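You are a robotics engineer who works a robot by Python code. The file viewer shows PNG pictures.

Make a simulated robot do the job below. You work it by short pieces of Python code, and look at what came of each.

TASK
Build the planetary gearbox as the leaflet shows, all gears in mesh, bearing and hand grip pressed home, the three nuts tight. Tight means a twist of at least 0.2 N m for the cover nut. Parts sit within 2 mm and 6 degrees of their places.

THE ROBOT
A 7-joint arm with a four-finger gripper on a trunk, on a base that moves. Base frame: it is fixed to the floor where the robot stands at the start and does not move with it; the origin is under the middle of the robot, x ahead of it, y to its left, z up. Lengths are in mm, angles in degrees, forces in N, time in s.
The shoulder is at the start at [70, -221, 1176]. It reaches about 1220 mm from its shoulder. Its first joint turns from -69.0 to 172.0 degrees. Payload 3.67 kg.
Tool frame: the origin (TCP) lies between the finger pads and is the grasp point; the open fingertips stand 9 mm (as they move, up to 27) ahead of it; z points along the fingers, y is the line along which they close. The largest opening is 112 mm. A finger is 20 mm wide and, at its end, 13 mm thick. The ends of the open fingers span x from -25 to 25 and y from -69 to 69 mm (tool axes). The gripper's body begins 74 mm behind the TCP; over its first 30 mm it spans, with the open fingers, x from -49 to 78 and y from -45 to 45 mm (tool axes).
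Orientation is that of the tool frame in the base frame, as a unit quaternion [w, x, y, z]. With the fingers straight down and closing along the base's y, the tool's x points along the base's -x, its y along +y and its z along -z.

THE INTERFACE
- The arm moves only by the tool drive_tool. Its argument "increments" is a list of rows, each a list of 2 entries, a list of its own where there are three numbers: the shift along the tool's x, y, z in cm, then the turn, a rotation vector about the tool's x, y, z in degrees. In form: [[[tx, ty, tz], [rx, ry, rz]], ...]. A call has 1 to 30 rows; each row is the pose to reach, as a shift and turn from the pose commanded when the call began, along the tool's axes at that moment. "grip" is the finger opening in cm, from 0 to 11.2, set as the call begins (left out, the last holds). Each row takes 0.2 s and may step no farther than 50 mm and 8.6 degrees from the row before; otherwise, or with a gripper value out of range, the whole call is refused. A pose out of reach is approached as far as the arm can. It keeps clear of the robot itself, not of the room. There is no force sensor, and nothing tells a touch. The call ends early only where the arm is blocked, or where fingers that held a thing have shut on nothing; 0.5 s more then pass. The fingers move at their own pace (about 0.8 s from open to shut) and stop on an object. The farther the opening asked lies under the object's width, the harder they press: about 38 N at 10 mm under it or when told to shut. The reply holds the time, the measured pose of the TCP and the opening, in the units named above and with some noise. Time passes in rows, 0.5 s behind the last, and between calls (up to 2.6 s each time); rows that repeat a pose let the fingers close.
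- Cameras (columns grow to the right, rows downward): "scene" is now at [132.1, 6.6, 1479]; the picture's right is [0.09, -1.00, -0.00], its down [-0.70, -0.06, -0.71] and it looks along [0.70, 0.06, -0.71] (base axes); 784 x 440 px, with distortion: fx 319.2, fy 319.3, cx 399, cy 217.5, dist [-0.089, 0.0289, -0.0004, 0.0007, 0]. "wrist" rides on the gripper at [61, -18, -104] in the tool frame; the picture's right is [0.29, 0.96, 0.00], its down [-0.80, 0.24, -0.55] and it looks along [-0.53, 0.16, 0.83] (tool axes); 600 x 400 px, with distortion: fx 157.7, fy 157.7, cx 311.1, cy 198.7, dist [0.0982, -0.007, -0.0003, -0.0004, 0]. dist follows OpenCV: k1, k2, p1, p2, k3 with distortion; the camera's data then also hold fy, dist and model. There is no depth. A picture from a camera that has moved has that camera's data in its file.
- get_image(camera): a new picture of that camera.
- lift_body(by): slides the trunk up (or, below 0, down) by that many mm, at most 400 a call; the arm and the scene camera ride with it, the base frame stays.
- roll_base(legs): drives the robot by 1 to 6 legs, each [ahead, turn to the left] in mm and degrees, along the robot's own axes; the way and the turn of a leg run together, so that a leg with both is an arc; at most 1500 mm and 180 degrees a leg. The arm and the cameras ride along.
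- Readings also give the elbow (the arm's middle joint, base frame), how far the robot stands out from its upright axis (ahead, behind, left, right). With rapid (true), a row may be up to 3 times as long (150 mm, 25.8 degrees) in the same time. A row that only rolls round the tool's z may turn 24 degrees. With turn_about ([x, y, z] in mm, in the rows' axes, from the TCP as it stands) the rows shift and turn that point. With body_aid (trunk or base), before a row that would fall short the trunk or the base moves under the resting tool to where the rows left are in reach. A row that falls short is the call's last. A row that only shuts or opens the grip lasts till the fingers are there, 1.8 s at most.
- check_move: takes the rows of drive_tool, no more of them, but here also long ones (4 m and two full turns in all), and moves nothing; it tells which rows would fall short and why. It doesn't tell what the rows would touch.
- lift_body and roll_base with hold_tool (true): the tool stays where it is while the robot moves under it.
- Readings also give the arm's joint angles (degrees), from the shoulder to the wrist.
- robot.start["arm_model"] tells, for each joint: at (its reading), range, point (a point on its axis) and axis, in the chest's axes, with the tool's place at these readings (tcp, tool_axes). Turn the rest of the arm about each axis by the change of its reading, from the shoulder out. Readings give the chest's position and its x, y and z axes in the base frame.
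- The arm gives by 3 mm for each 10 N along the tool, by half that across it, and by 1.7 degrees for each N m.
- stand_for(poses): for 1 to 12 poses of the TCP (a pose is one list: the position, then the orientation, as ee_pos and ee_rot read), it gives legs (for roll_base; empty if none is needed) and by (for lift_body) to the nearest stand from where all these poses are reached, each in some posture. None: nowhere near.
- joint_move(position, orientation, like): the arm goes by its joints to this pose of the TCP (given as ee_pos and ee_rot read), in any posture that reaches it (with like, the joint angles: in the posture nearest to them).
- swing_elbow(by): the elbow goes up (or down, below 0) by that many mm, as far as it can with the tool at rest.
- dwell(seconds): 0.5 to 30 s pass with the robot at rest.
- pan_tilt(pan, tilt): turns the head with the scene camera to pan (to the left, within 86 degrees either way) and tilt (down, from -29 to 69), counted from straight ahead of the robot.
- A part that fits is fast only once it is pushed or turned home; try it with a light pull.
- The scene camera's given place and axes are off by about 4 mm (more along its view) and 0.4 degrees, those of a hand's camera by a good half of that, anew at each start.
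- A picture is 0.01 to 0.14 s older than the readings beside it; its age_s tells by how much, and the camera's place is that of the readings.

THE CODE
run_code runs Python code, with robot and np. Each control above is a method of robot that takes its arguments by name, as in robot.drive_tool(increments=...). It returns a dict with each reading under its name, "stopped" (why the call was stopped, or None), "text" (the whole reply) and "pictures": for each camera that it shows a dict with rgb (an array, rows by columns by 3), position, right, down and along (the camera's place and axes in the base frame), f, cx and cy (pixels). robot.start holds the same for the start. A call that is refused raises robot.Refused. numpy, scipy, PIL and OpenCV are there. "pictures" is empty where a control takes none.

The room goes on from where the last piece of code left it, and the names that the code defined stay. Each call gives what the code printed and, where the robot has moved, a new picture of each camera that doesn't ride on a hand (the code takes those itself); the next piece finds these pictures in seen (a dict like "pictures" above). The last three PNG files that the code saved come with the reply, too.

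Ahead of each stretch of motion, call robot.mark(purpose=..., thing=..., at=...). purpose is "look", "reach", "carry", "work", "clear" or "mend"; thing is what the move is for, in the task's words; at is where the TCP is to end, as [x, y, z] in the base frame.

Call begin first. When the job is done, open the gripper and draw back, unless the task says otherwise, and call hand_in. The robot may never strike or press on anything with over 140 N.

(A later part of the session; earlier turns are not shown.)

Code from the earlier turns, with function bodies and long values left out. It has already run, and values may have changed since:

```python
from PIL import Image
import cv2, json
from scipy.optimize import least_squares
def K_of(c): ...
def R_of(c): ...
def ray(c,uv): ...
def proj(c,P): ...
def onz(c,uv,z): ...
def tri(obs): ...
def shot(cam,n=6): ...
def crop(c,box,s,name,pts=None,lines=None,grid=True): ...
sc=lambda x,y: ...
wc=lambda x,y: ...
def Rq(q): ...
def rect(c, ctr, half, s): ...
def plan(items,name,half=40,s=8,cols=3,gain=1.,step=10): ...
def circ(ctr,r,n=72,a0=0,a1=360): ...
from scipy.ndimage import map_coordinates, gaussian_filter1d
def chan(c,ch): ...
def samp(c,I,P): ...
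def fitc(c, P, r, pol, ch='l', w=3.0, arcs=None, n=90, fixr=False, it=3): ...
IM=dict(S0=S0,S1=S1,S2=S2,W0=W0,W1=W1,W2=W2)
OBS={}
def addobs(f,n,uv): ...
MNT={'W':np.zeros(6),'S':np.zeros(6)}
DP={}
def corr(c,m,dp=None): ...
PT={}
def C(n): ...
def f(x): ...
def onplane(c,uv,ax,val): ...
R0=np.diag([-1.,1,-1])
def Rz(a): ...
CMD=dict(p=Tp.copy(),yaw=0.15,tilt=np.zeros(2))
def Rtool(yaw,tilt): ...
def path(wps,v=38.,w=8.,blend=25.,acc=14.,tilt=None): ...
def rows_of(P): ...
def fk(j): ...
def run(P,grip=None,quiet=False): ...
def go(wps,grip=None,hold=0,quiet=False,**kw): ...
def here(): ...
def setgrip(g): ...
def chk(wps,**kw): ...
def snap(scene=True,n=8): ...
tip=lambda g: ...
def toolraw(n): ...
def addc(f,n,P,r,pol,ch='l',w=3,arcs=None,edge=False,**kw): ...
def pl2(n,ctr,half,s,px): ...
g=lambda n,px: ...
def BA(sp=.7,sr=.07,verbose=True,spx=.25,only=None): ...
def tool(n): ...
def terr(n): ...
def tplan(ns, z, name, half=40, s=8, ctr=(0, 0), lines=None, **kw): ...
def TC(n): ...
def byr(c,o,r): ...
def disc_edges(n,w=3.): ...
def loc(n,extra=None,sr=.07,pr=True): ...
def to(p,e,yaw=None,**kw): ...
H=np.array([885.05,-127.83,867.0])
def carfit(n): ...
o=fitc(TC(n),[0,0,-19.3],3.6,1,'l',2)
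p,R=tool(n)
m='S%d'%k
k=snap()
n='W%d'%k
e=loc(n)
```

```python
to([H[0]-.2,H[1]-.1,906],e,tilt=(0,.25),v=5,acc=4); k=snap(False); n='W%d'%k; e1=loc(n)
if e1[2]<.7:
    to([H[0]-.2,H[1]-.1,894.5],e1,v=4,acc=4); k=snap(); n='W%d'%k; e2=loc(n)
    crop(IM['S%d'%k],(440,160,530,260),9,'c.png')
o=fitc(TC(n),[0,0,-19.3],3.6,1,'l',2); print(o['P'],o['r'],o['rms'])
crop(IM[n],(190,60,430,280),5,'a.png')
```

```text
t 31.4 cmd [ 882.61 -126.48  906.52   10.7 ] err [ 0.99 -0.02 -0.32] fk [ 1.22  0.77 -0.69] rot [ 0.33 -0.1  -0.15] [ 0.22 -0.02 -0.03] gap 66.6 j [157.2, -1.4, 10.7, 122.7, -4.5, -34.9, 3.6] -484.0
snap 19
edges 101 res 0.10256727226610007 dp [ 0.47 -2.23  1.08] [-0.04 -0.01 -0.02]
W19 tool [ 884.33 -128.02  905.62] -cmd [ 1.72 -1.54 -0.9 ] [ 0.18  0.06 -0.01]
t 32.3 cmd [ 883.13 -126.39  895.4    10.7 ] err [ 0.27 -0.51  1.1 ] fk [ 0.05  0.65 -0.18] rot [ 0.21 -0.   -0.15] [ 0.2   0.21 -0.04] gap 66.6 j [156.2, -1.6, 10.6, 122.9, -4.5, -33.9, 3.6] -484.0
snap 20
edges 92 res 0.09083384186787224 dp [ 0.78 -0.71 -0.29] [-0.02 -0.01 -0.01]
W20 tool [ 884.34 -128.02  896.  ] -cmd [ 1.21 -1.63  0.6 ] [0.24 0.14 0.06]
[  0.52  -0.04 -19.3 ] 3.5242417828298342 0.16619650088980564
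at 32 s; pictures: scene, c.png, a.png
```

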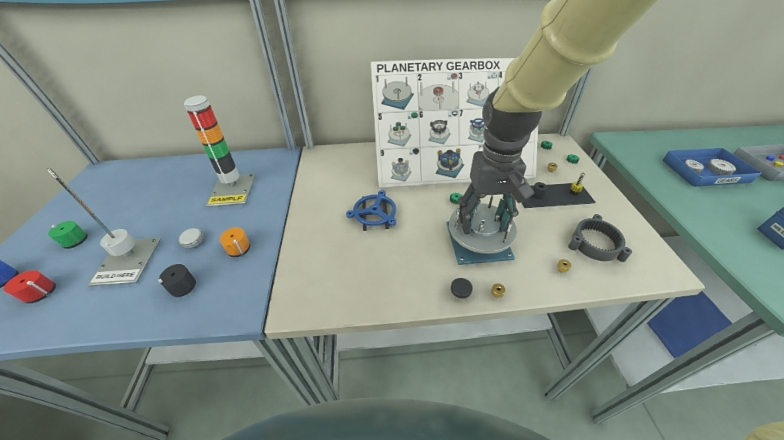

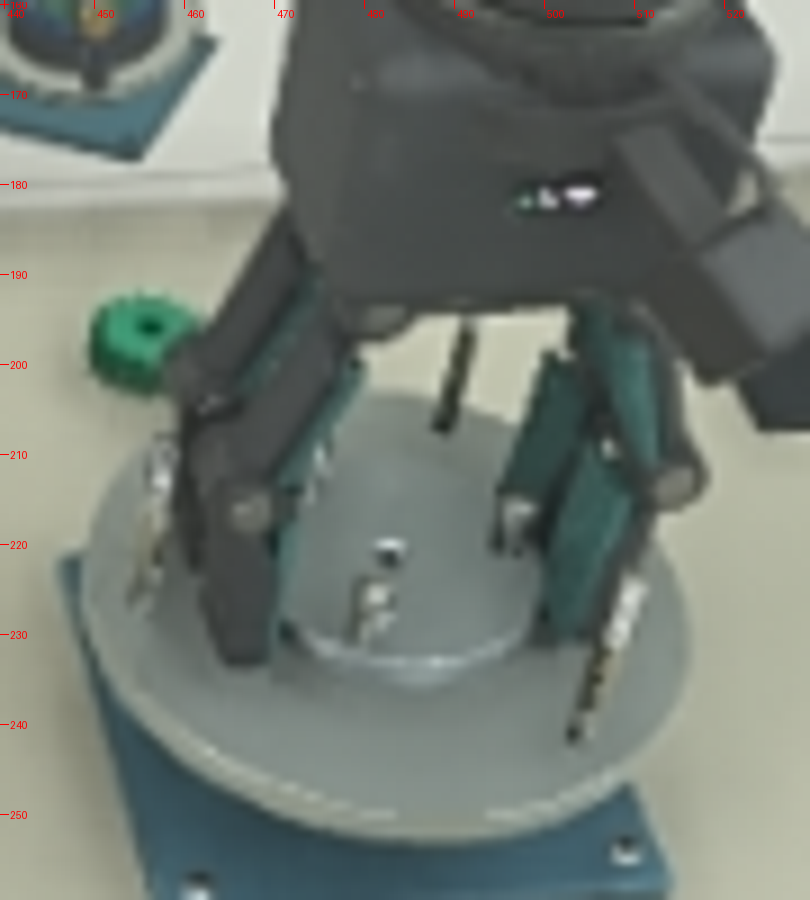

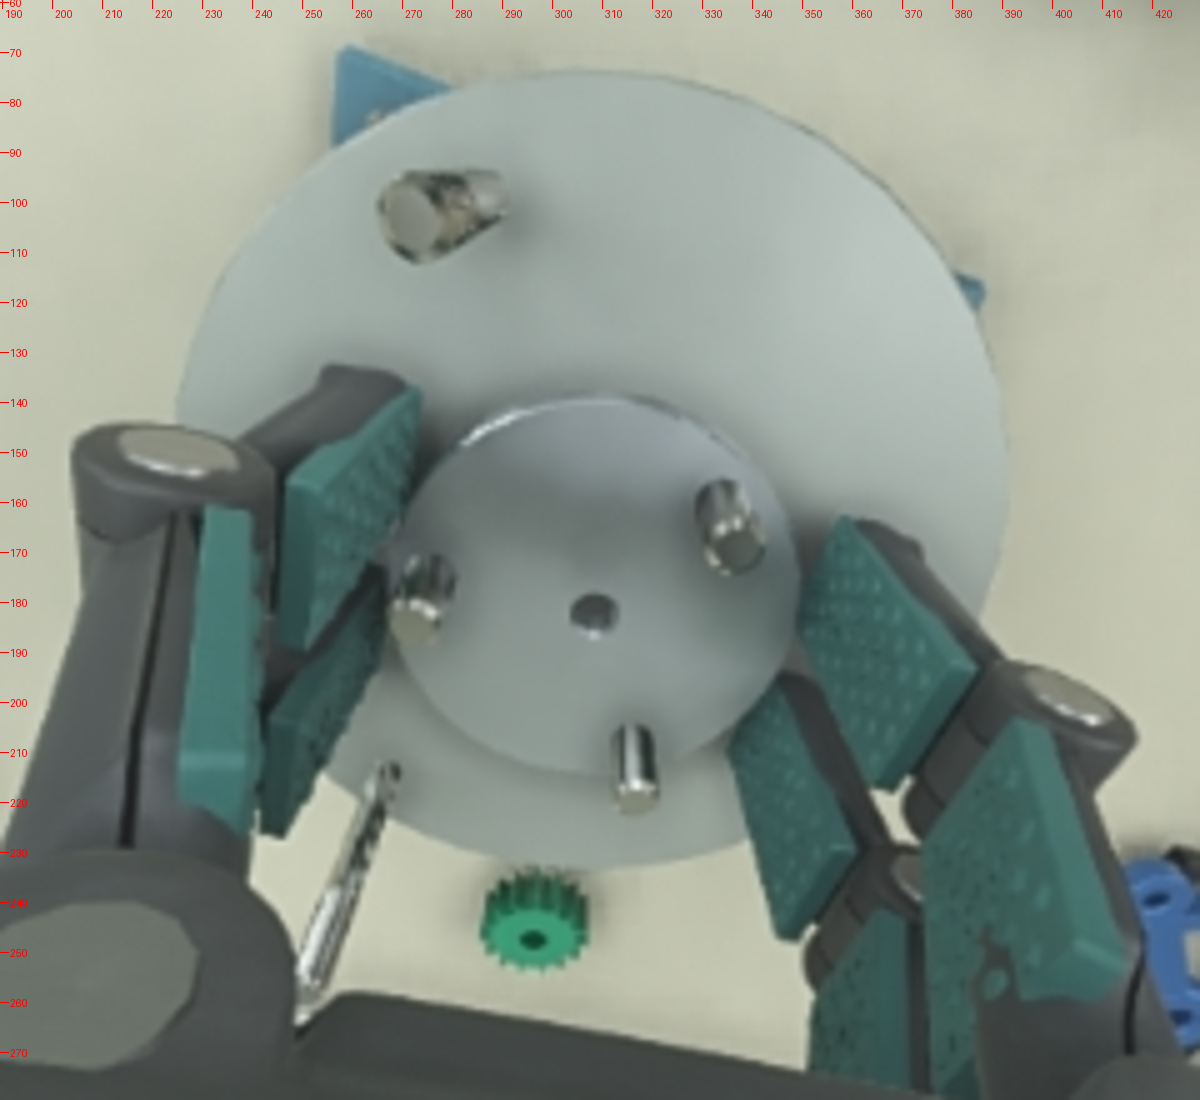

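```python
def harm(c,P,r,ch,N,arcs=None):
    a=np.arange(0,360,.5)
    if arcs: a=np.concatenate([np.arange(lo,hi,.5) for lo,hi in arcs])
    ar=np.radians(a); v=np.mean([samp(c,chan(c,ch),np.array(P)+np.c_[q*np.cos(ar),q*np.sin(ar),0*a]) for q in np.atleast_1d(r)],0)
    out=[]
    for n in N:
        u=v-gaussian_filter1d(v,360/n*2*.5,mode='nearest' if arcs else 'wrap')
        z=(u*np.exp(1j*n*ar)).mean()*2; out.append((n,round(float(abs(z)),1),round(float(np.degrees(np.angle(z))/n%(360/n)),2)))
    return out
ears=np.array([PT['ear%d'%i] for i in(1,2,3)]); RC=ears.mean(0); print(RC,np.linalg.norm(ears-RC,axis=1),np.degrees(np.arctan2(*(ears-RC).T[[1,0]])))
for n in ['W1','W2']: print(n,harm(C(n),RC+[0,0,-1],[40.5,41.5],'l',range(42,52),arcs=None if n=='W1' else [(-100,130)]))
for n in ['W3','W7','W20']: print(n,harm(C(n),PT['g1'],[13.5,14.5],'green',range(13,20),arcs=[(-70,100)]))
ST=PT['suntop']
print(harm(C('W15'),[ST[0],ST[1],848],[11.5,12.5],'R',range(11,18),arcs=[(0,270)]))
plan([(C('W1'),RC),(C('W2'),RC)],'a.png',half=70,s=6,step=20)
plan([(C('W15'),[ST[0],ST[1],z],[circ([ST[0],ST[1],z],5,30),circ([ST[0],ST[1],z],10.3,30),circ([ST[0],ST[1],z],14.2,30),circ([ST[0],ST[1],z-12],14.2,15,90,200)]) for z in (850,)]+[(C('S4'),[ST[0],ST[1],850],[circ([ST[0],ST[1],850],14.2,30),circ([ST[0],ST[1],838],14.2,15,90,220)])],'b.png',half=28,s=12,step=5)
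```

```text
[ 899.48 -388.48  845.45] [58.23 58.04 58.29] [ 106.23  -13.59 -133.52]
W1 [(42, 5.1, 4.73), (43, 9.9, 0.83), (44, 3.9, 2.89), (45, 1.2, 4.81), (46, 0.7, 1.88), (47, 0.5, 3.56), (48, 0.8, 6.39), (49, 1.1, 1.1), (50, 0.7, 6.51), (51, 0.8, 1.12)]
W2 [(42, 0.3, 2.87), (43, 13.2, 1.4), (44, 9.2, 2.18), (45, 4.4, 4.24), (46, 1.1, 4.17), (47, 1.8, 2.56), (48, 1.8, 5.66), (49, 1.4, 6.56), (50, 1.3, 2.3), (51, 0.4, 2.38)]
W3 [(13, 0.6, 8.64), (14, 0.5, 8.99), (15, 0.3, 7.88), (16, 0.0, 9.46), (17, 0.2, 15.76), (18, 0.1, 15.0), (19, 0.1, 5.84)]
W7 [(13, 0.9, 6.27), (14, 1.2, 6.87), (15, 1.0, 6.52), (16, 0.4, 6.21), (17, 0.1, 15.45), (18, 0.2, 14.37), (19, 0.1, 8.63)]
W20 [(13, 1.4, 7.72), (14, 1.6, 8.74), (15, 1.0, 8.81), (16, 0.3, 9.08), (17, 0.2, 15.24), (18, 0.1, 14.35), (19, 0.1, 6.32)]
[(11, 12.3, 32.69), (12, 25.9, 10.66), (13, 6.7, 2.2), (14, 3.5, 12.9), (15, 9.1, 11.31), (16, 2.4, 8.93), (17, 2.3, 18.56)]
at 32 s; pictures: a.png, b.png
```

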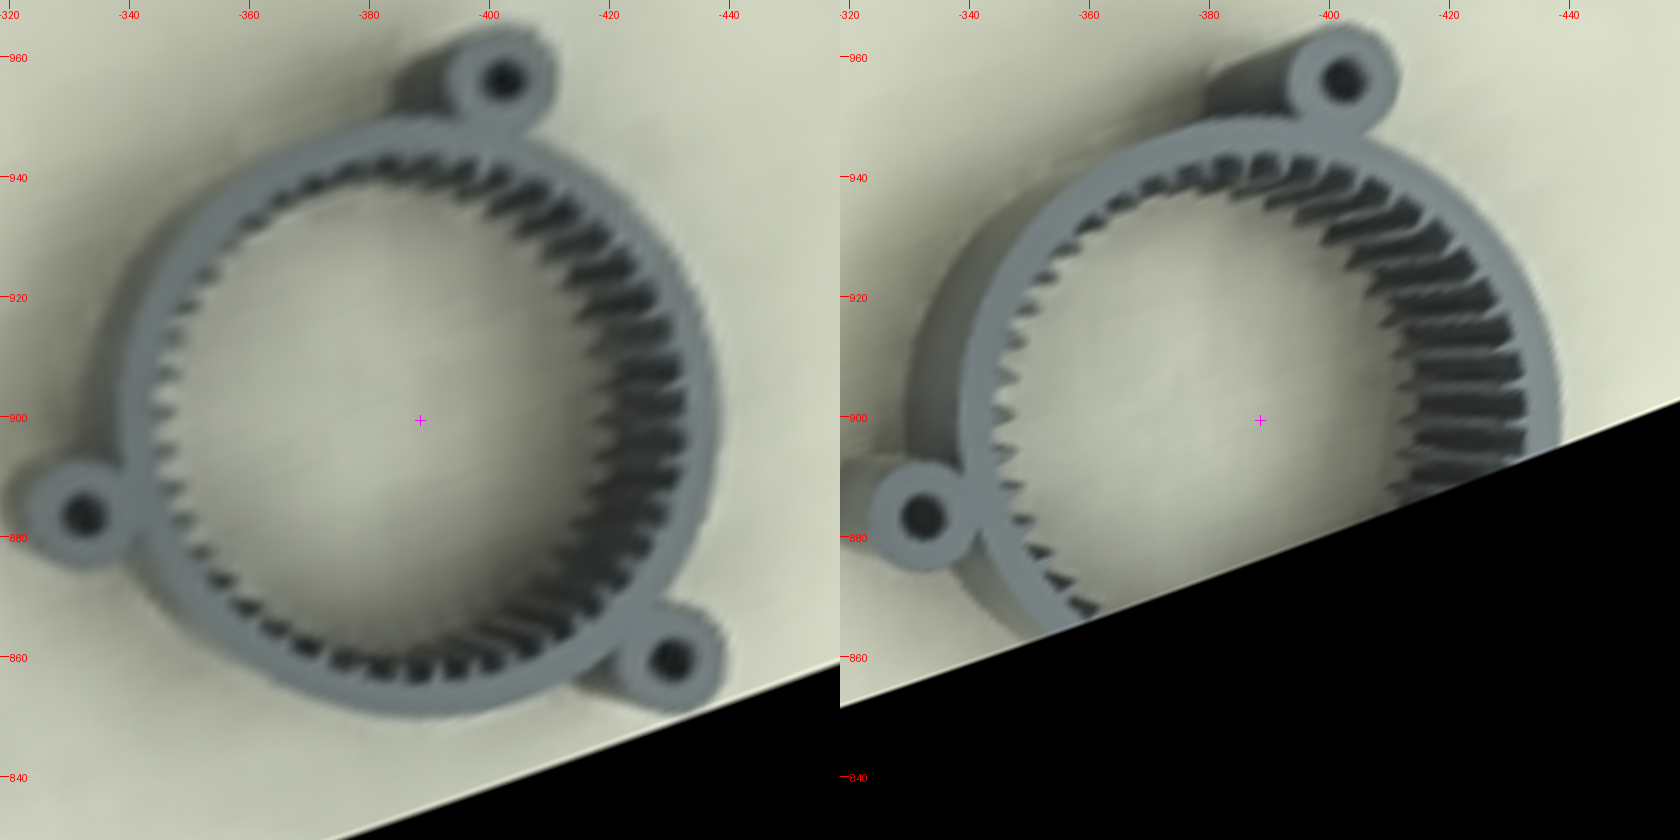

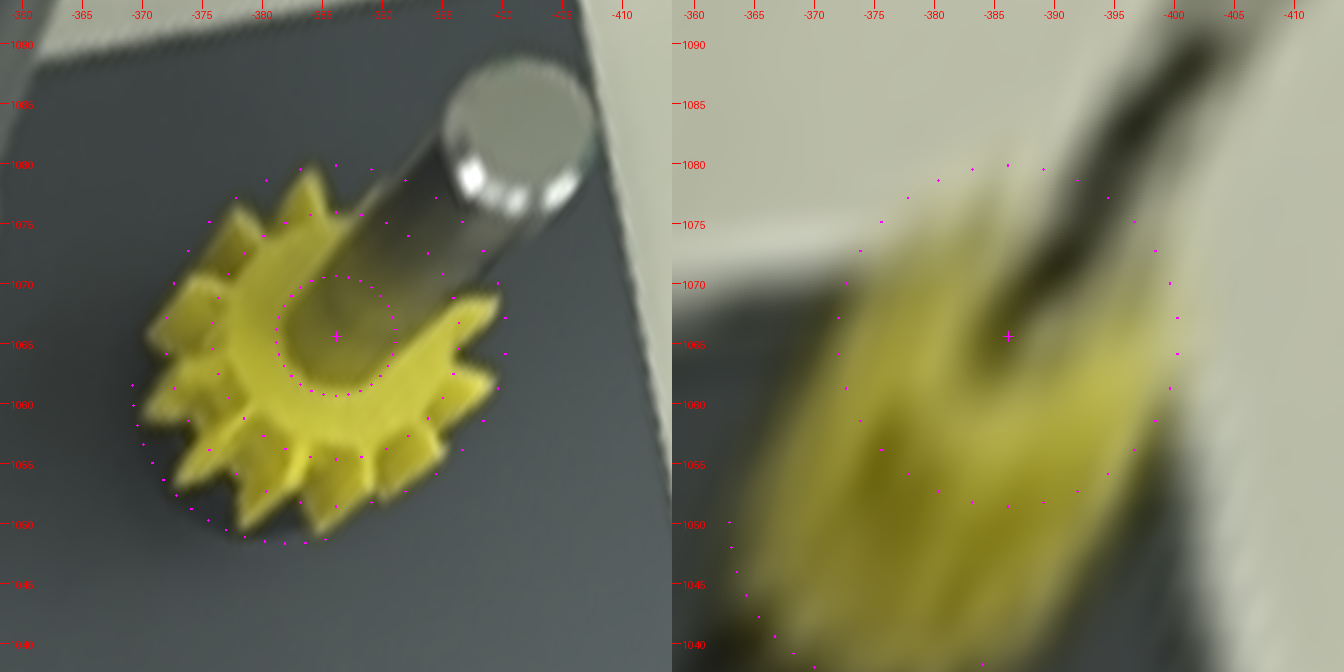

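```python
robot.mark(purpose='clear',thing='planet carrier',at=[885,-127.8,957])
setgrip(73)
to([H[0]-.3,H[1],957],e1,v=16,acc=8); k=snap(); n='W%d'%k; loc(n); ncar=n
robot.mark(purpose='reach',thing='sun gear',at=[1080,-382,888.5])
go([(915,-165,975,11),(1062,-362,962,15),(1078.4,-382.2,930,15),(1078.4,-382.2,895,15)],grip=34,blend=35,acc=11,tilt=(.15,.25)); k=snap(); n='W%d'%k; terr(n)
plan([(C(ncar),[H[0],H[1],877],[circ([H[0],H[1],877],33.8)]+[circ(np.r_[H[:2],877]+[26.6*np.cos(a),26.6*np.sin(a),h],3.3,12) for a in np.radians([40.9,160.9,280.9]) for h in (0,18)])],'a.png',half=45,s=9,step=10)
tplan([n],-42.5,'b.png',half=30,s=12,ctr=(-15,0),step=5,lines=[circ([-15,0,-42.5],13.8,36),circ([-15,0,-8],4.8,20)])
crop(IM[n],(100,0,520,290),3,'c.png')
```

```text
t 33.2 cmd [ 883.13 -126.39  895.4    10.7 ] err [ 1.07  0.79 -0.7 ] fk [ 0.34  1.21 -1.71] rot [-0.25 -0.04 -0.03] [-0.17  0.1   0.  ] gap 73.7 j [156.1, -2.0, 10.6, 122.9, -4.6, -33.7, 3.8] -484.0
t 34.8 cmd [ 883.03 -126.29  957.9    10.7 ] err [-0.43  1.69  1.3 ] fk [ 1.48  1.95 -0.86] rot [-0.25 -0.04 -0.03] [-0.18  0.08  0.05] gap 73.7 j [161.6, -0.9, 11.2, 121.0, -4.2, -41.2, 3.5] -484.0
snap 21
edges 115 res 0.09678604523790052 dp [ 1.03 -1.32  0.7 ] [-0.03 -0.04 -0.01]
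W21 tool [ 885.77 -126.48  957.6 ] -cmd [ 2.74 -0.19 -0.3 ] [-0.2   0.11  0.02]
t 38.3 cmd [1078.4 -382.2  895.    15. ] err [ 0.  -0.3  0.4] fk [1.97 0.65 0.71] rot [-0.07 -0.01 -0.05] [-0.04 -0.08 -0.02] gap 34.7 j [141.6, 16.4, -1.3, 92.1, -15.7, -49.4, -15.8] -484.0
snap 22
W22 tool [1080.86 -382.74  893.86] -cmd [ 2.46 -0.54 -1.14] [0.03 0.06 0.1 ]
at 38 s; pictures: scene, a.png, b.png, c.png
```

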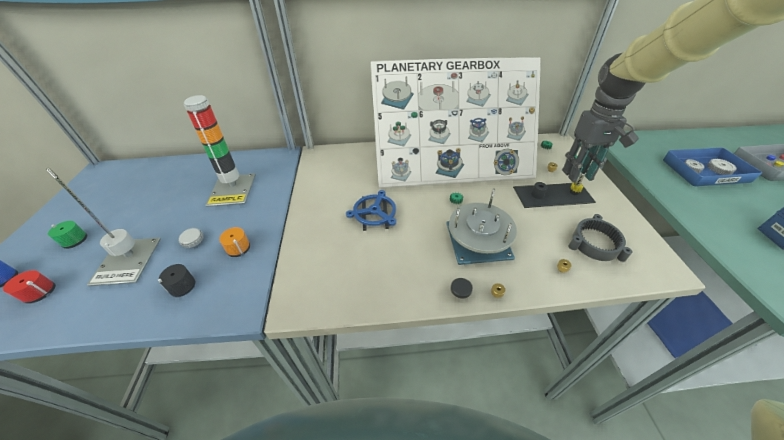

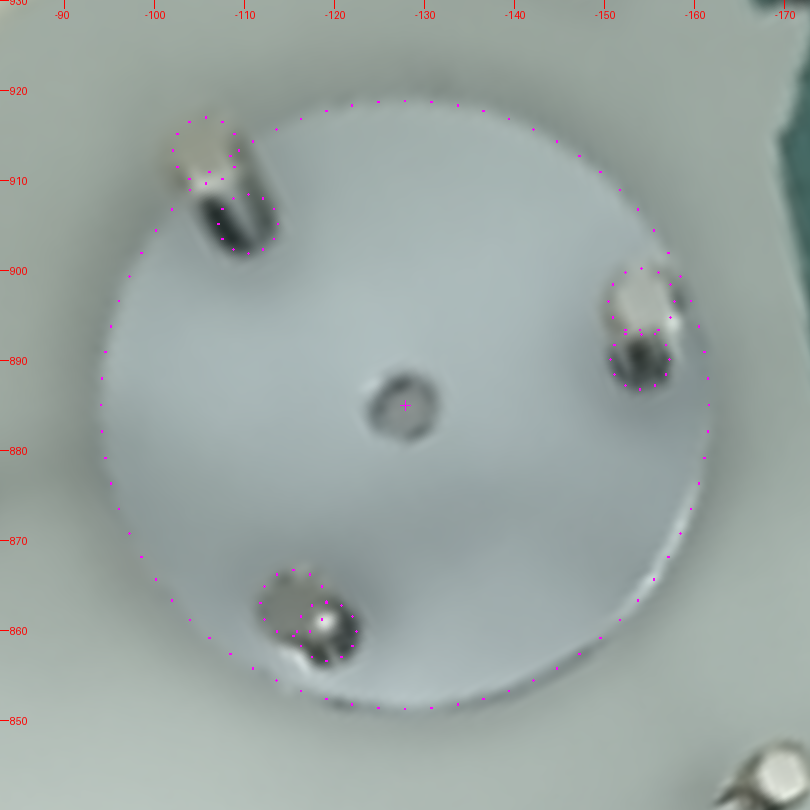

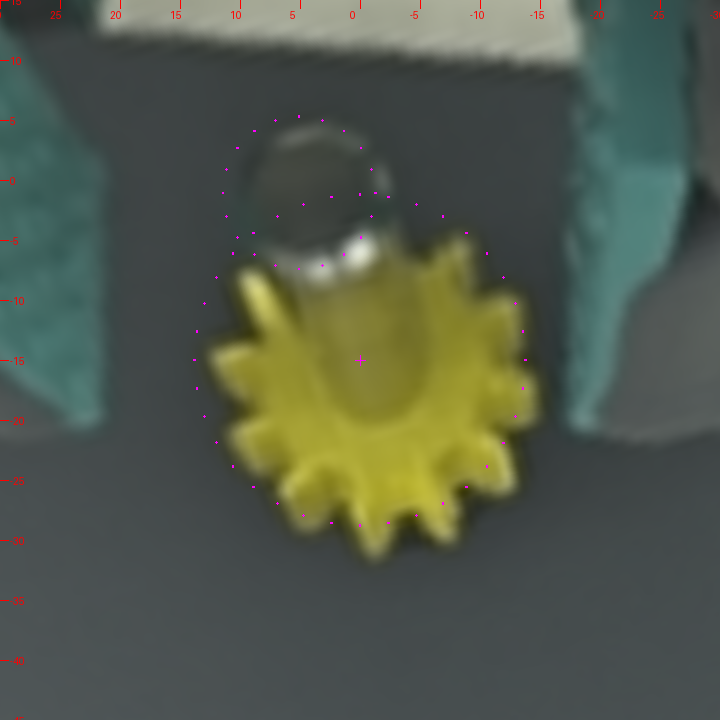

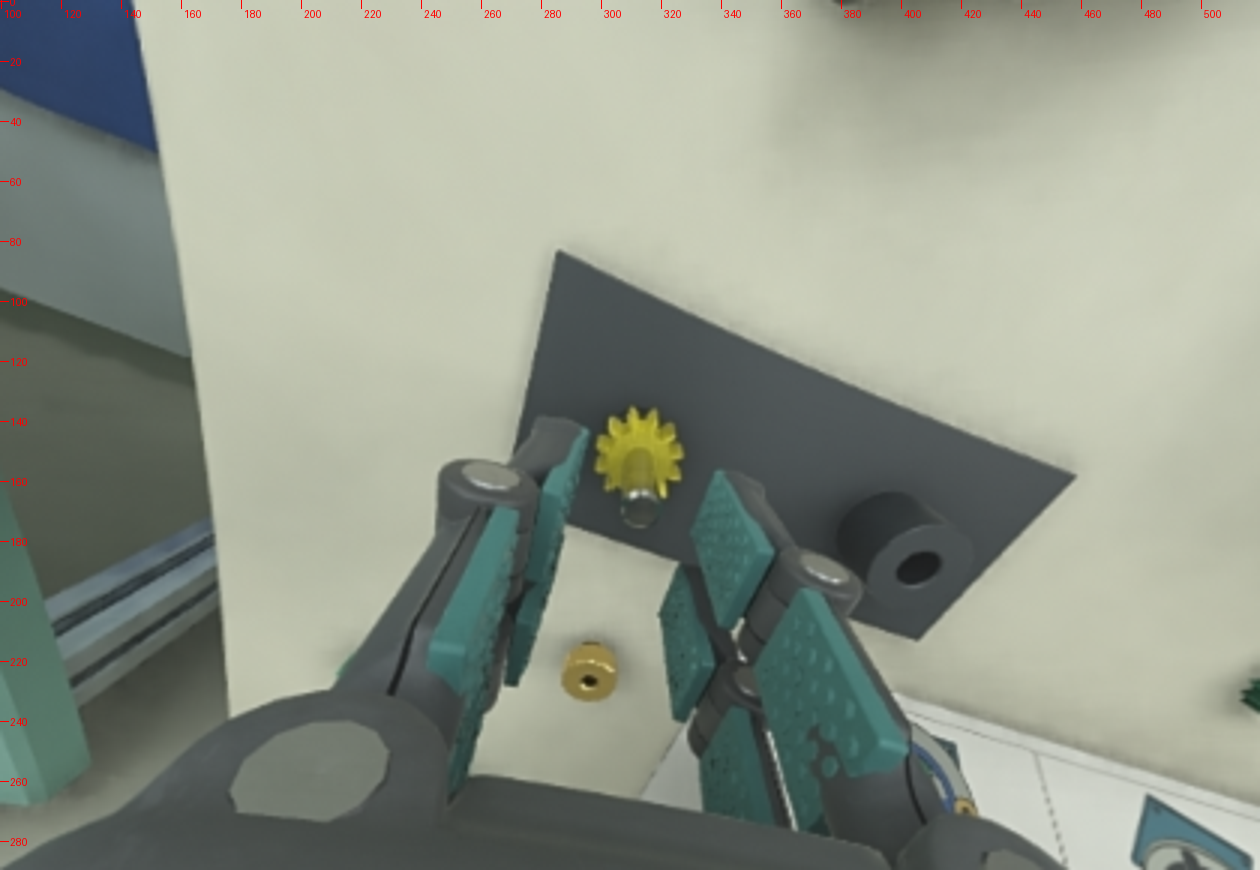

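```python
go([CMD['p']+Rz(15)@np.array([-.3,-1.1,-5.5])],v=8,acc=6,grip=22)
setgrip(0); k=snap(False); n1='W%d'%k
robot.mark(purpose='carry',thing='sun gear',at=[900,-127.5,927])
p=CMD['p'].copy()
go([p+[0,0,70],(1020,-300,1000,10),(898,-126.5,1000,1),(898,-126.5,950,1)],blend=35,acc=10,tilt=(.1,.25)); k=snap(); n='W%d'%k; e=loc(n)
L=[circ([-15.3,0,-37.8],13.8,12,24.9,384.9),circ([-15.3,0,-49.8],13.8,12,24.9,384.9),circ([-15.3,0,-3.3],4.8,20)]
tplan([n1,n],-37.8,'b.png',half=25,s=14,ctr=(-15,0),step=5,lines=L)
p,R=tool(n); m='S%d'%k; Rb=R@R0
crop(IM[m],(460,185,515,240),18,'c.png',pts=proj(C(m),[p+Rb@q for q in np.r_[L[0],L[1]]]))
```

```text
t 39.2 cmd [1078.39 -383.34  889.5    15.  ] err [ 1.11 -0.56  0.3 ] fk [0.61 0.4  0.71] rot [-0.07 -0.01 -0.05] [-0.06  0.04 -0.05] gap 21.5 j [141.3, 16.5, -1.4, 92.3, -15.8, -49.0, -15.8] -484.0
t 39.7 cmd [1078.39 -383.34  889.5    15.  ] err [ 0.81 -0.76 -0.5 ] fk [0.61 0.4  0.71] rot [ 0.03  0.12 -0.05] [-0.06  0.04  0.05] gap 10.2 j [141.3, 16.5, -1.4, 92.3, -15.8, -49.0, -15.9] -484.0
snap 23
t 43.1 cmd [ 898.  -126.5  950.     1. ] err [ 1.5 -0.4  0.1] fk [ 0.25  1.25 -0.01] rot [ 0.01 -0.25 -0.08] [-0.01 -0.17  0.08] gap 10.2 j [160.3, -2.7, 9.6, 119.6, -0.9, -40.6, 9.7] -484.0
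snap 24
edges 108 res 0.10030539922933249 dp [ 1.07 -0.47 -0.65] [-0.   -0.02 -0.01]
W24 tool [ 899.63 -127.42  949.76] -cmd [ 1.63 -0.92 -0.24] [ 0.02 -0.09  0.09]
at 43 s; pictures: scene, b.png, c.png
```

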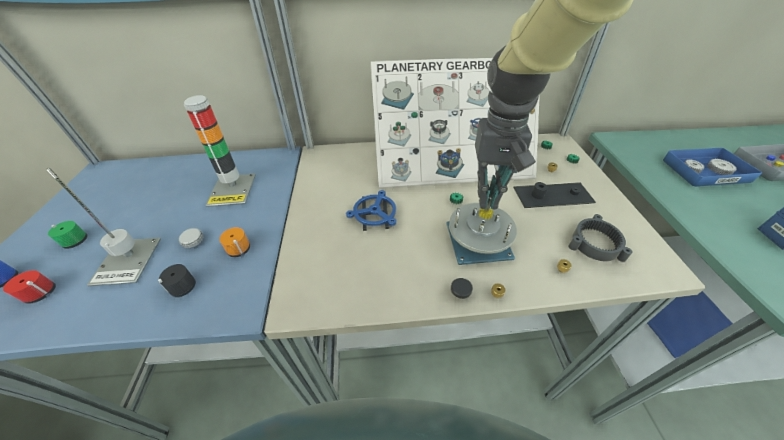

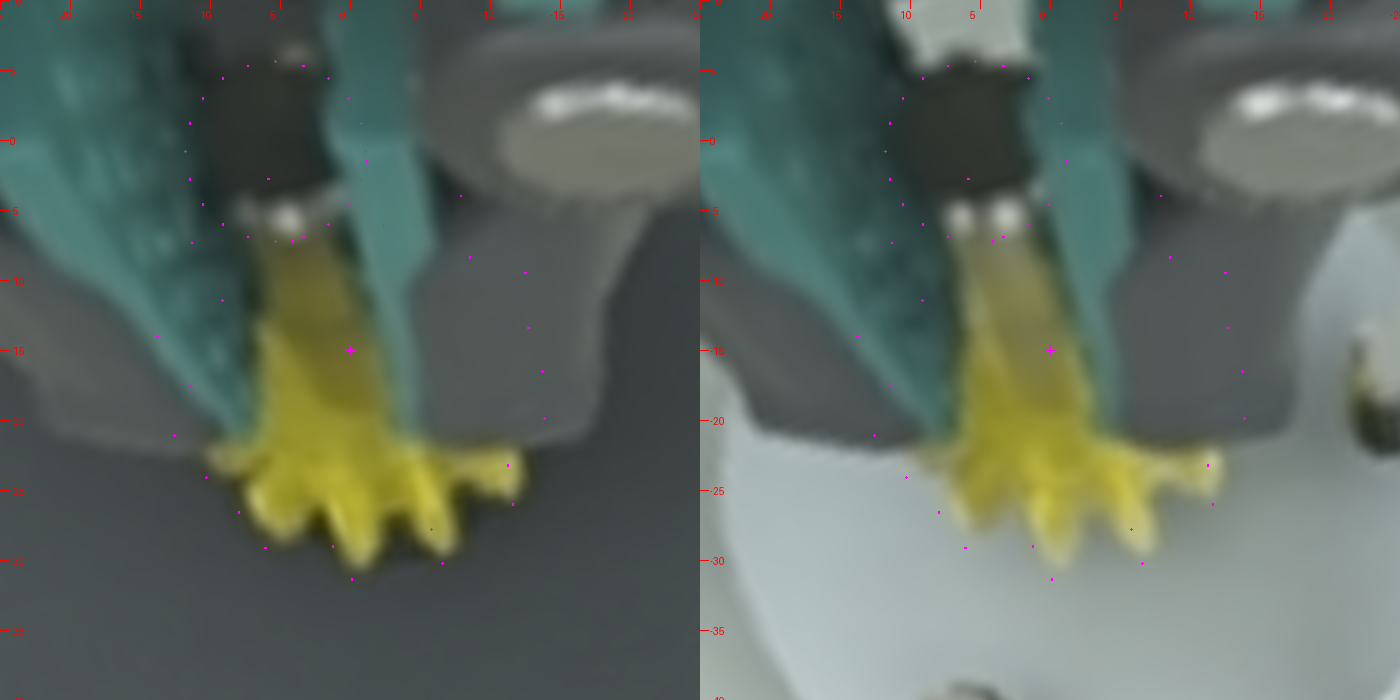

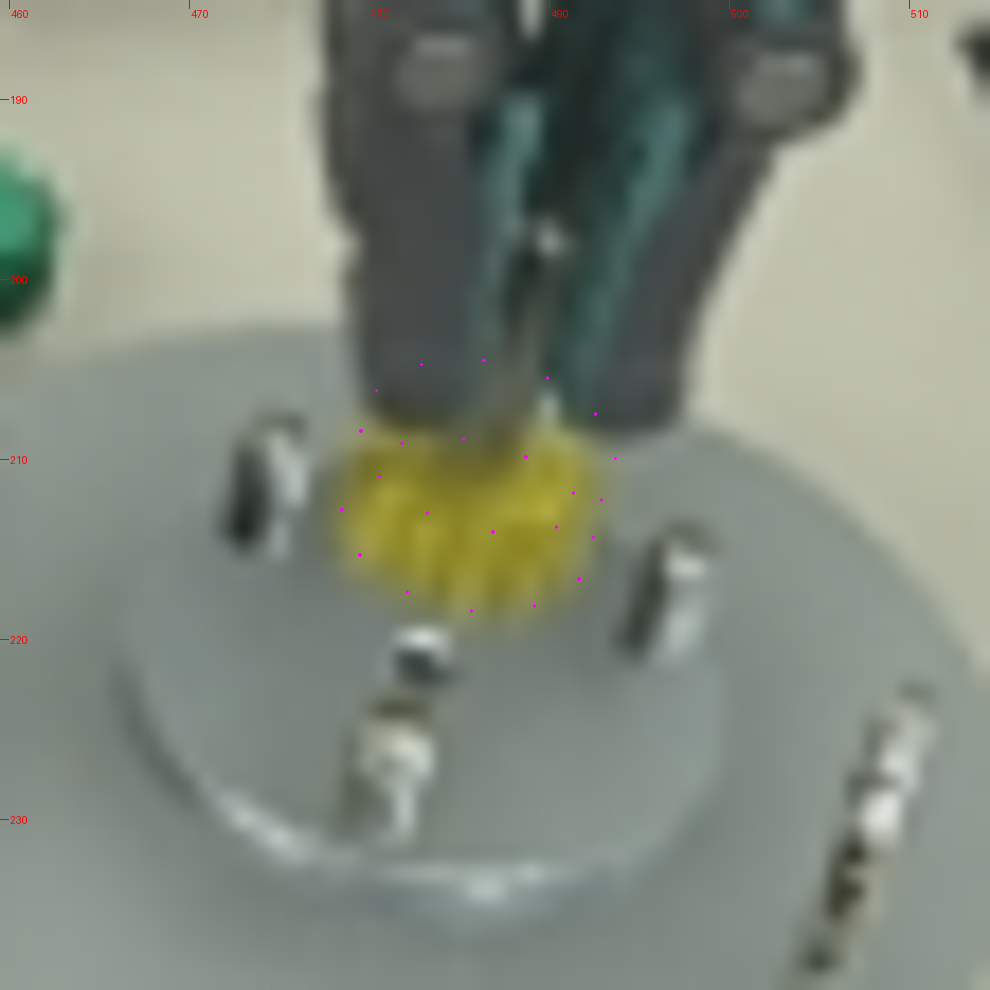

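```python
tg=np.array([H[0]+14.6,H[1],0])
to(tg+[0,0,936],e,yaw=0,v=8,acc=5); k=snap(False); n='W%d'%k; e=loc(n)
to(tg+[0,0,926],e,v=4,acc=4); k=snap(); n='W%d'%k; e1=loc(n)
tplan([n],-37.8,'b.png',half=40,s=10,ctr=(-15,0),step=5,lines=L)
crop(IM['S%d'%k],(460,185,515,240),14,'c.png')
```

```text
t 43.9 cmd [ 898.02 -126.91  936.24    0.  ] err [-0.22  1.11 -0.34] fk [1.09 1.6  0.14] rot [ 0.02 -0.02  0.23] [ 0.05 -0.13  0.27] gap 10.2 j [159.1, -3.0, 9.4, 119.9, -0.6, -39.1, 10.2] -484.0
snap 25
edges 107 res 0.09834495882381433 dp [0.63 0.72 0.7 ] [ 0.02 -0.02  0.  ]
W25 tool [ 899.53 -127.84  936.01] -cmd [ 1.51 -0.93 -0.22] [ 0.14 -0.07  0.21]
t 44.9 cmd [ 898.14 -126.9   926.22    0.  ] err [-0.74 -0.3   7.48] fk [0.98 0.98 4.87] rot [-0.1   0.32  0.23] [-0.06  0.37  0.21] gap 10.2 j [158.5, -3.1, 9.3, 119.8, -0.6, -39.1, 10.2] -484.0
snap 26
edges 108 res 0.09508224130025303 dp [ 0.35 -0.55 -0.55] [-0. -0. -0.]
W26 tool [ 899.59 -127.51  932.28] -cmd [ 1.45 -0.61  6.05] [-0.05  0.35  0.25]
at 45 s; pictures: scene, b.png, c.png
```

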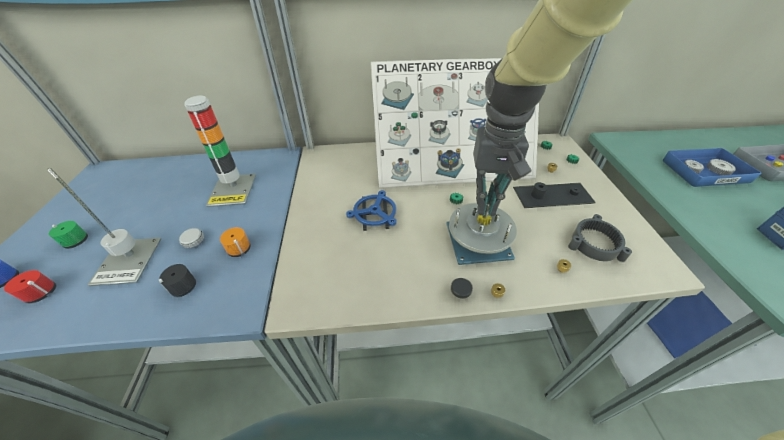

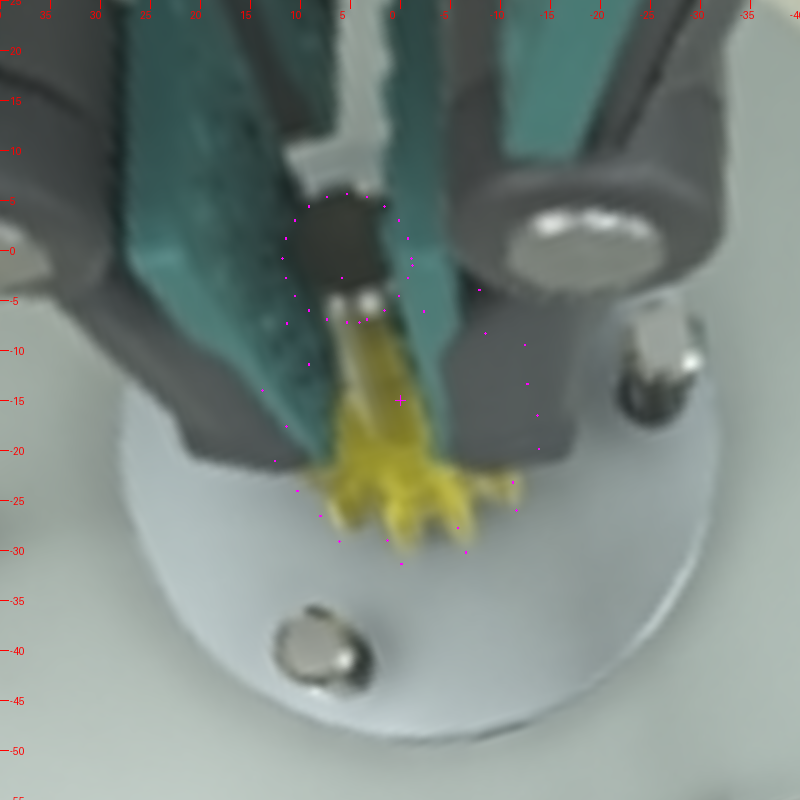

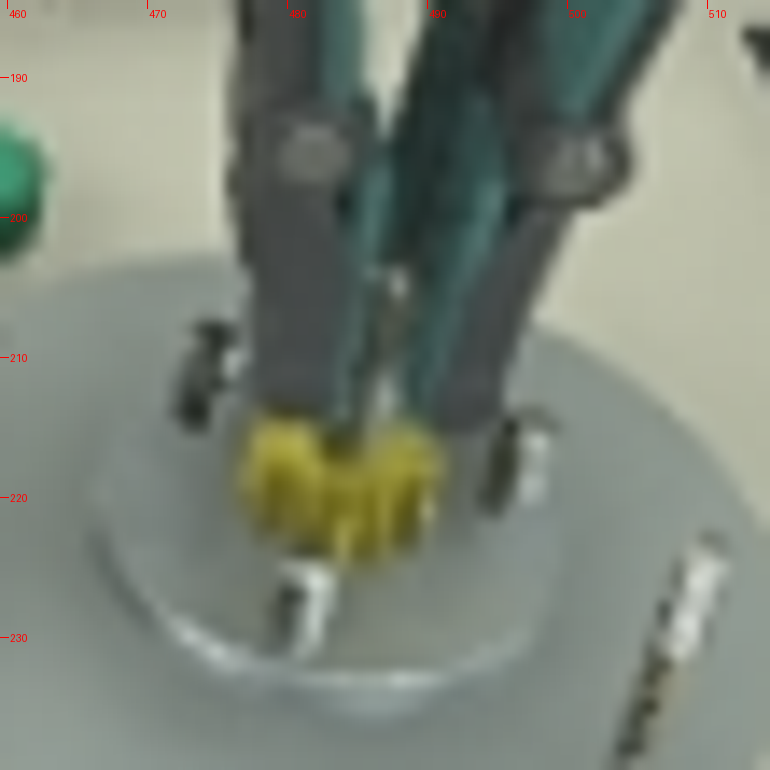

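```python
def pnp(n,pairs,sp=.8,sr=.07,spx=.3):
    def f(d):
        c=corr(IM[n],MNT[n[0]],d); return np.r_[np.concatenate([(proj(c,P)-uv)/spx for P,uv in pairs]),d[:3]/sp,d[3:]/sr]
    s=least_squares(f,np.zeros(6)); DP[n]=s.x; print(n,s.x[:3]@R_of(C(n)),s.fun[:-6]*spx)
pnp('W22',[(PT['matFL'],(458.3,158.1))])
o15=fitc(C('W15'),ST,4.6,-1,'l',1.5,arcs=[(-130,50)]); o22=fitc(C('W22'),ST,4.3,-1,'l',1.2); print(o15['P'],o15['r'],o22['P'],o22['r'])
print(tri([(C('W15'),o15['uv']),(C('W22'),o22['uv'])]))
def gearpoly(N,ra,rf,wt,wr,ph):
    out=[]
    for i in range(N):
        a=np.radians(ph+360/N*i); u=np.array([np.cos(a),np.sin(a)]); v=np.array([-u[1],u[0]])
        out+=[u*rf-v*wr,u*ra-v*wt,u*ra+v*wt,u*rf+v*wr]
    return np.array(out)
def sil(c,box,poly,xy,z0,z1,ss=8,sig=.7):
    h,w=box[3]-box[1],box[2]-box[0]; M=np.zeros((h*ss,w*ss),np.uint8)
    f=lambda z:np.round(((proj(c,np.c_[poly+xy,np.full(len(poly),z)])-box[:2]+.5)*ss-.5)*16).astype(np.int32)
    A,B=f(z0),f(z1); cv2.fillPoly(M,[A],255,cv2.LINE_AA,4); cv2.fillPoly(M,[B],255,cv2.LINE_AA,4)
    for i in range(len(A)): cv2.fillConvexPoly(M,np.array([A[i-1],A[i],B[i],B[i-1]]),255,cv2.LINE_AA,4)
    return cv2.GaussianBlur(cv2.resize(M.astype(np.float32)/255,(w,h),interpolation=cv2.INTER_AREA),(0,0),sig)
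its=[]
for z in (850.5,838):
    for n in ['W15','W22','S21']: its.append((C(n),[ST[0],ST[1],z],[circ([ST[0],ST[1],z],13.6,12,10.5,370.5),circ([ST[0],ST[1],z],5,20)]))
plan(its,'a.png',half=22,s=11,step=5)
crop(IM['S24'],(510,170,600,215),14,'b.png',pts=proj(C('S24'),[[ST[0],ST[1],z] for z in (820,825,830,835,840)]+[[1047.5,-290,z] for z in (820,840,845,850,855)]))
im=Image.open('b.png'); Image.fromarray(np.clip(np.array(im)*2.2,0,255).astype(np.uint8)).save('b.png')
crop(IM['S21'],(455,65,545,112),14,'c.png')
```

```text
W22 [-0.03 -0.35 -0.33] [-0.04 -0.05]
[1065.8  -386.17  885.1 ] 4.856865845378057 [1065.93 -386.34  885.1 ] 4.176570288956735
(array([1065.97, -386.28,  884.84]), [array([-0.03,  0.07]), array([ 0.02, -0.06])])
at 45 s; pictures: a.png, b.png, c.png
```

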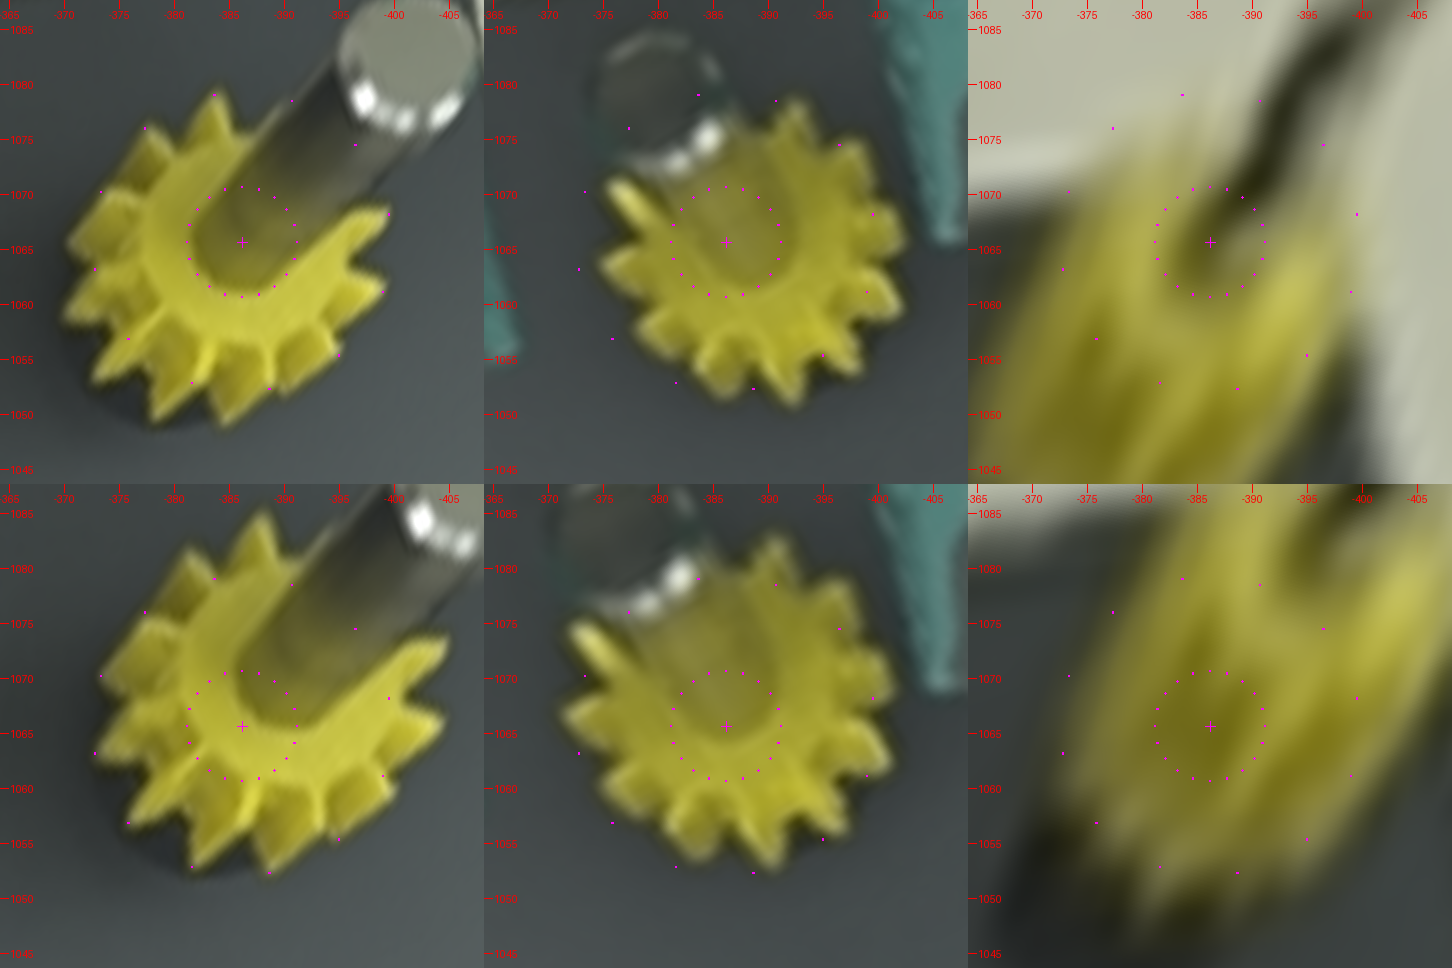

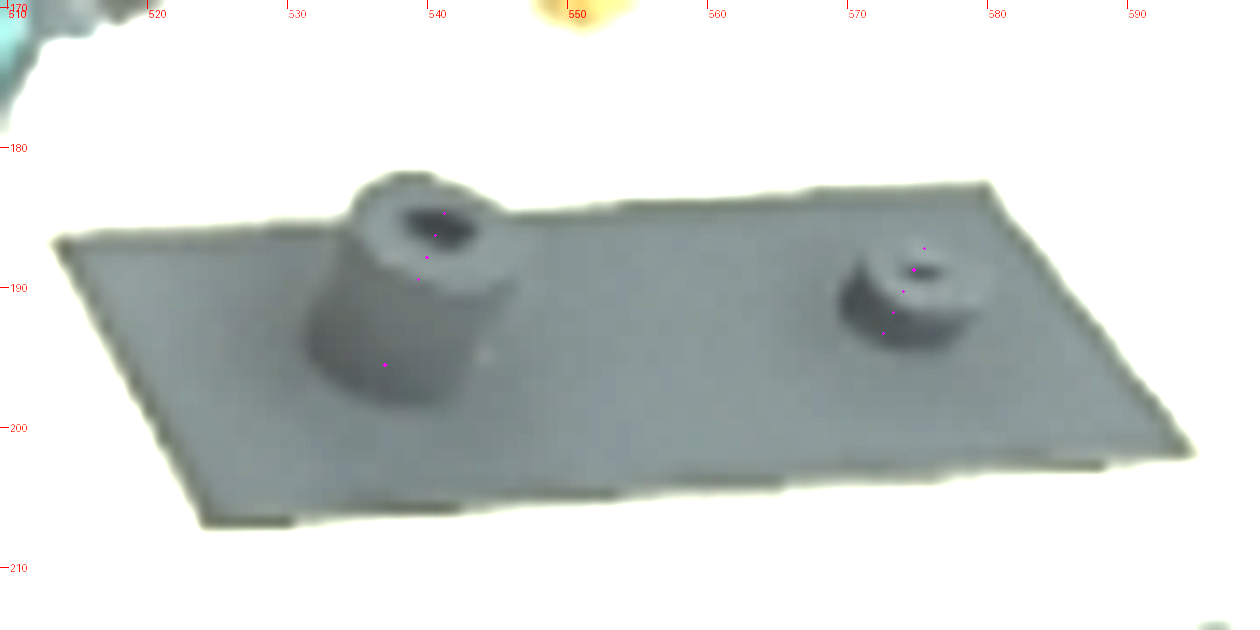

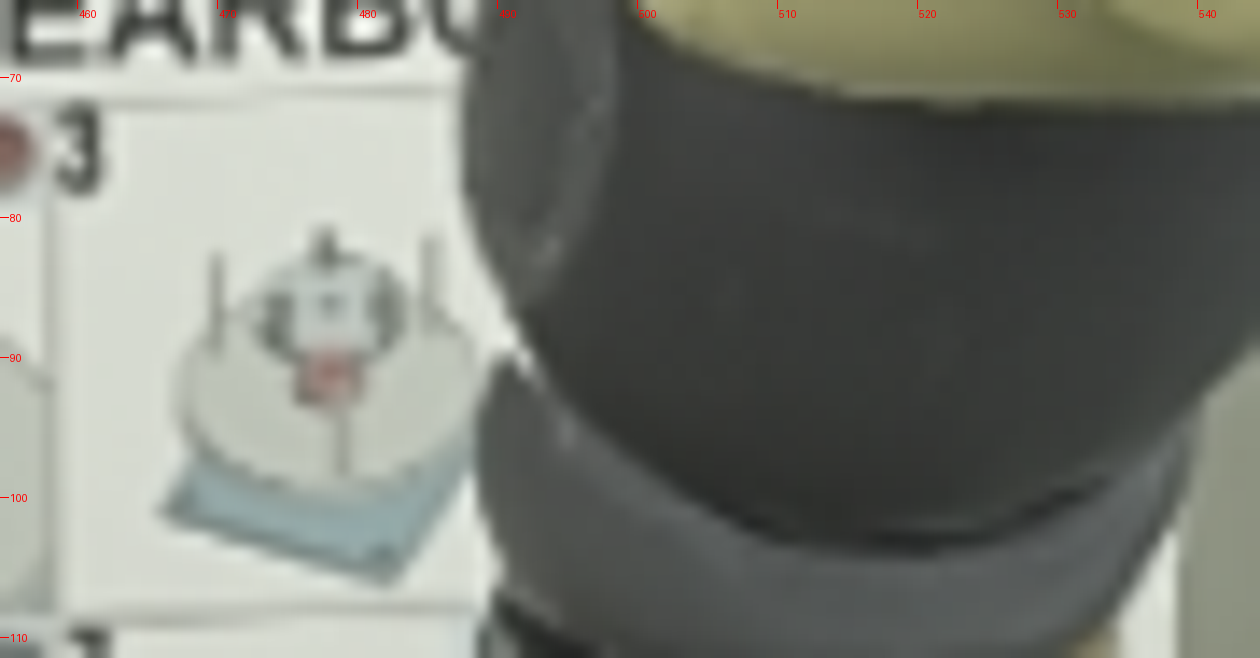

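```python
from scipy.optimize import minimize
def fitgear(c,P,h=14.,N=15,ph=None,ra=16.7,rf=12.4,wt=.3,wr=1.2,ch='R',mask=None,free=False,name=None):
    P=np.array(P,float); uv=proj(c,np.r_[circ(P,ra+3),circ(P-[0,0,h],ra+3)]); box=np.r_[np.floor(uv.min(0)),np.ceil(uv.max(0))+1].astype(int)
    I=chan(c,ch)[box[1]:box[3],box[0]:box[2]]; Wt=np.ones_like(I) if mask is None else mask[box[1]:box[3],box[0]:box[2]].astype(float)
    yy,xx=np.mgrid[:I.shape[0],:I.shape[1]]; xx=xx/I.shape[1]; yy=yy/I.shape[0]
    def model(x):
        m=sil(c,box,gearpoly(N,x[3] if free else ra,x[4] if free else rf,wt,x[5] if free else wr,x[2]),x[:2],P[2]-(x[6] if free else h),P[2]); b=cv2.GaussianBlur(m,(0,0),4)
        A=np.stack([m,m*xx,m*yy,1-m,(1-m)*xx,(1-m)*yy,(1-m)*b],-1).reshape(-1,7); w=Wt.ravel()
        co=np.linalg.lstsq(A*w[:,None],I.ravel()*w,rcond=None)[0]; return (A@co).reshape(I.shape)
    f=lambda x:((model(x)-I)*Wt).ravel()
    ex=[ra,rf,wr,h] if free else []
    if ph is None: ph=min(np.arange(0,360/N,2.),key=lambda a:(f(np.r_[P[:2],a,ex])**2).sum())
    x=np.r_[P[:2],ph,ex]; st=np.r_[.15,.15,.7,[.2,.2,.15,.5] if free else []]
    for it in range(8):
        J=np.array([(f(x+d)-f(x-d))/2 for d in np.diag(st)]).T; r=f(x); x=x-np.clip(np.linalg.lstsq(J,r,rcond=None)[0],-5,5)*st
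    if name: Image.fromarray(np.clip(np.c_[I*(.5+.5*Wt),model(x)],0,255).astype(np.uint8)).resize((I.shape[1]*20,I.shape[0]*10),Image.BICUBIC).save(name)
    x[2]%=360/N
    return x,round(float(f(x).std()),1)
for n in ['W3','W7','W18','W20']: print(n,fitgear(C(n),PT['g1']),fitgear(C(n),PT['g1'],free=True))
o=fitc(C('W15'),onz(C('W15'),(97.5,168),831.5),3.8,1,'l',2.5); G2=o['P']; G3=onz(C('W15'),OBS['g3']['W15'],831.5)
print(G2,fitgear(C('W15'),G2),fitgear(C('W15'),G2,free=True,name='a.png'))
print(G3,fitgear(C('W15'),G3),fitgear(C('W15'),G3,free=True))
print('post',tri([(C('W15'),wc(128,470)),(C('S4'),(563,135.5))]))
robot.mark(purpose='clear',thing='sun gear',at=[899.6,-127.8,965])
go([CMD['p']+[0,0,5.7]],v=8,acc=10)
setgrip(18); k=snap(); n='W%d'%k; e=loc(n)
plan([(C(n),[H[0],H[1],891.5],[circ([H[0],H[1],891.5],13.6,12,25.9,385.9),circ([H[0],H[1],878],13.6,12,25.9,385.9),circ([H[0],H[1],928],4.8,20)])],'b.png',half=40,s=10,step=10)
```

```text
W3 (array([1014.26,  -83.79,   10.02]), 10.2) (array([1013.99,  -83.91,   10.01,   16.32,   12.56,   -0.24,   13.78]), 9.0)
W7 (array([1014.09,  -84.23,    9.96]), 10.4) (array([1013.71,  -84.43,    9.9 ,   16.39,   12.66,    0.34,   13.  ]), 9.1)
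W18 (array([1014.36,  -83.94,   10.35]), 10.2) (array([1013.84,  -84.2 ,   10.18,   16.46,   12.43,    0.74,   12.96]), 9.3)
W20 (array([1013.93,  -83.72,   10.06]), 10.4) (array([1013.96,  -83.72,   10.31,   16.38,   12.66,   -0.21,   13.99]), 9.5)
[1221.79 -430.76  831.5 ] (array([1221.09, -430.45,    2.79]), 11.0) (array([1221.04, -430.46,    2.74,   16.49,   12.91,    0.43,   13.8 ]), 10.3)
[1289.89 -370.57  831.5 ] (array([1289.38, -370.24,   16.66]), 9.3) (array([1289.35, -370.28,   16.54,   16.48,   12.73,   -0.32,   13.92]), 8.4)
post (array([1285.11, -408.92,  864.54]), [array([ 4.6 , -2.07]), array([ 0.39, -0.93])])
t 45.3 cmd [ 898.14 -126.9   931.92    0.  ] err [-0.94 -0.3   1.88] fk [0.37 0.61 1.03] rot [ 0.13 -0.02  0.23] [0.04 0.07 0.18] gap 10.2 j [158.8, -3.0, 9.3, 120.0, -0.6, -38.9, 10.2] -484.0
t 46.4 cmd [ 898.14 -126.9   931.92    0.  ] err [-0.34  0.9   0.08] fk [ 0.73  1.87 -0.07] rot [ 0.02 -0.02  0.23] [ 0.02 -0.02  0.3 ] gap 17.8 j [158.7, -3.1, 9.4, 120.0, -0.6, -38.7, 10.2] -484.0
snap 27
edges 109 res 0.09379122679495959 dp [-0.14 -0.44  0.08] [-0.    0.01 -0.  ]
W27 tool [ 899.76 -127.29  931.66] -cmd [ 1.62 -0.39 -0.26] [0.03 0.03 0.3 ]
at 46 s; pictures: scene, a.png, b.png
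```

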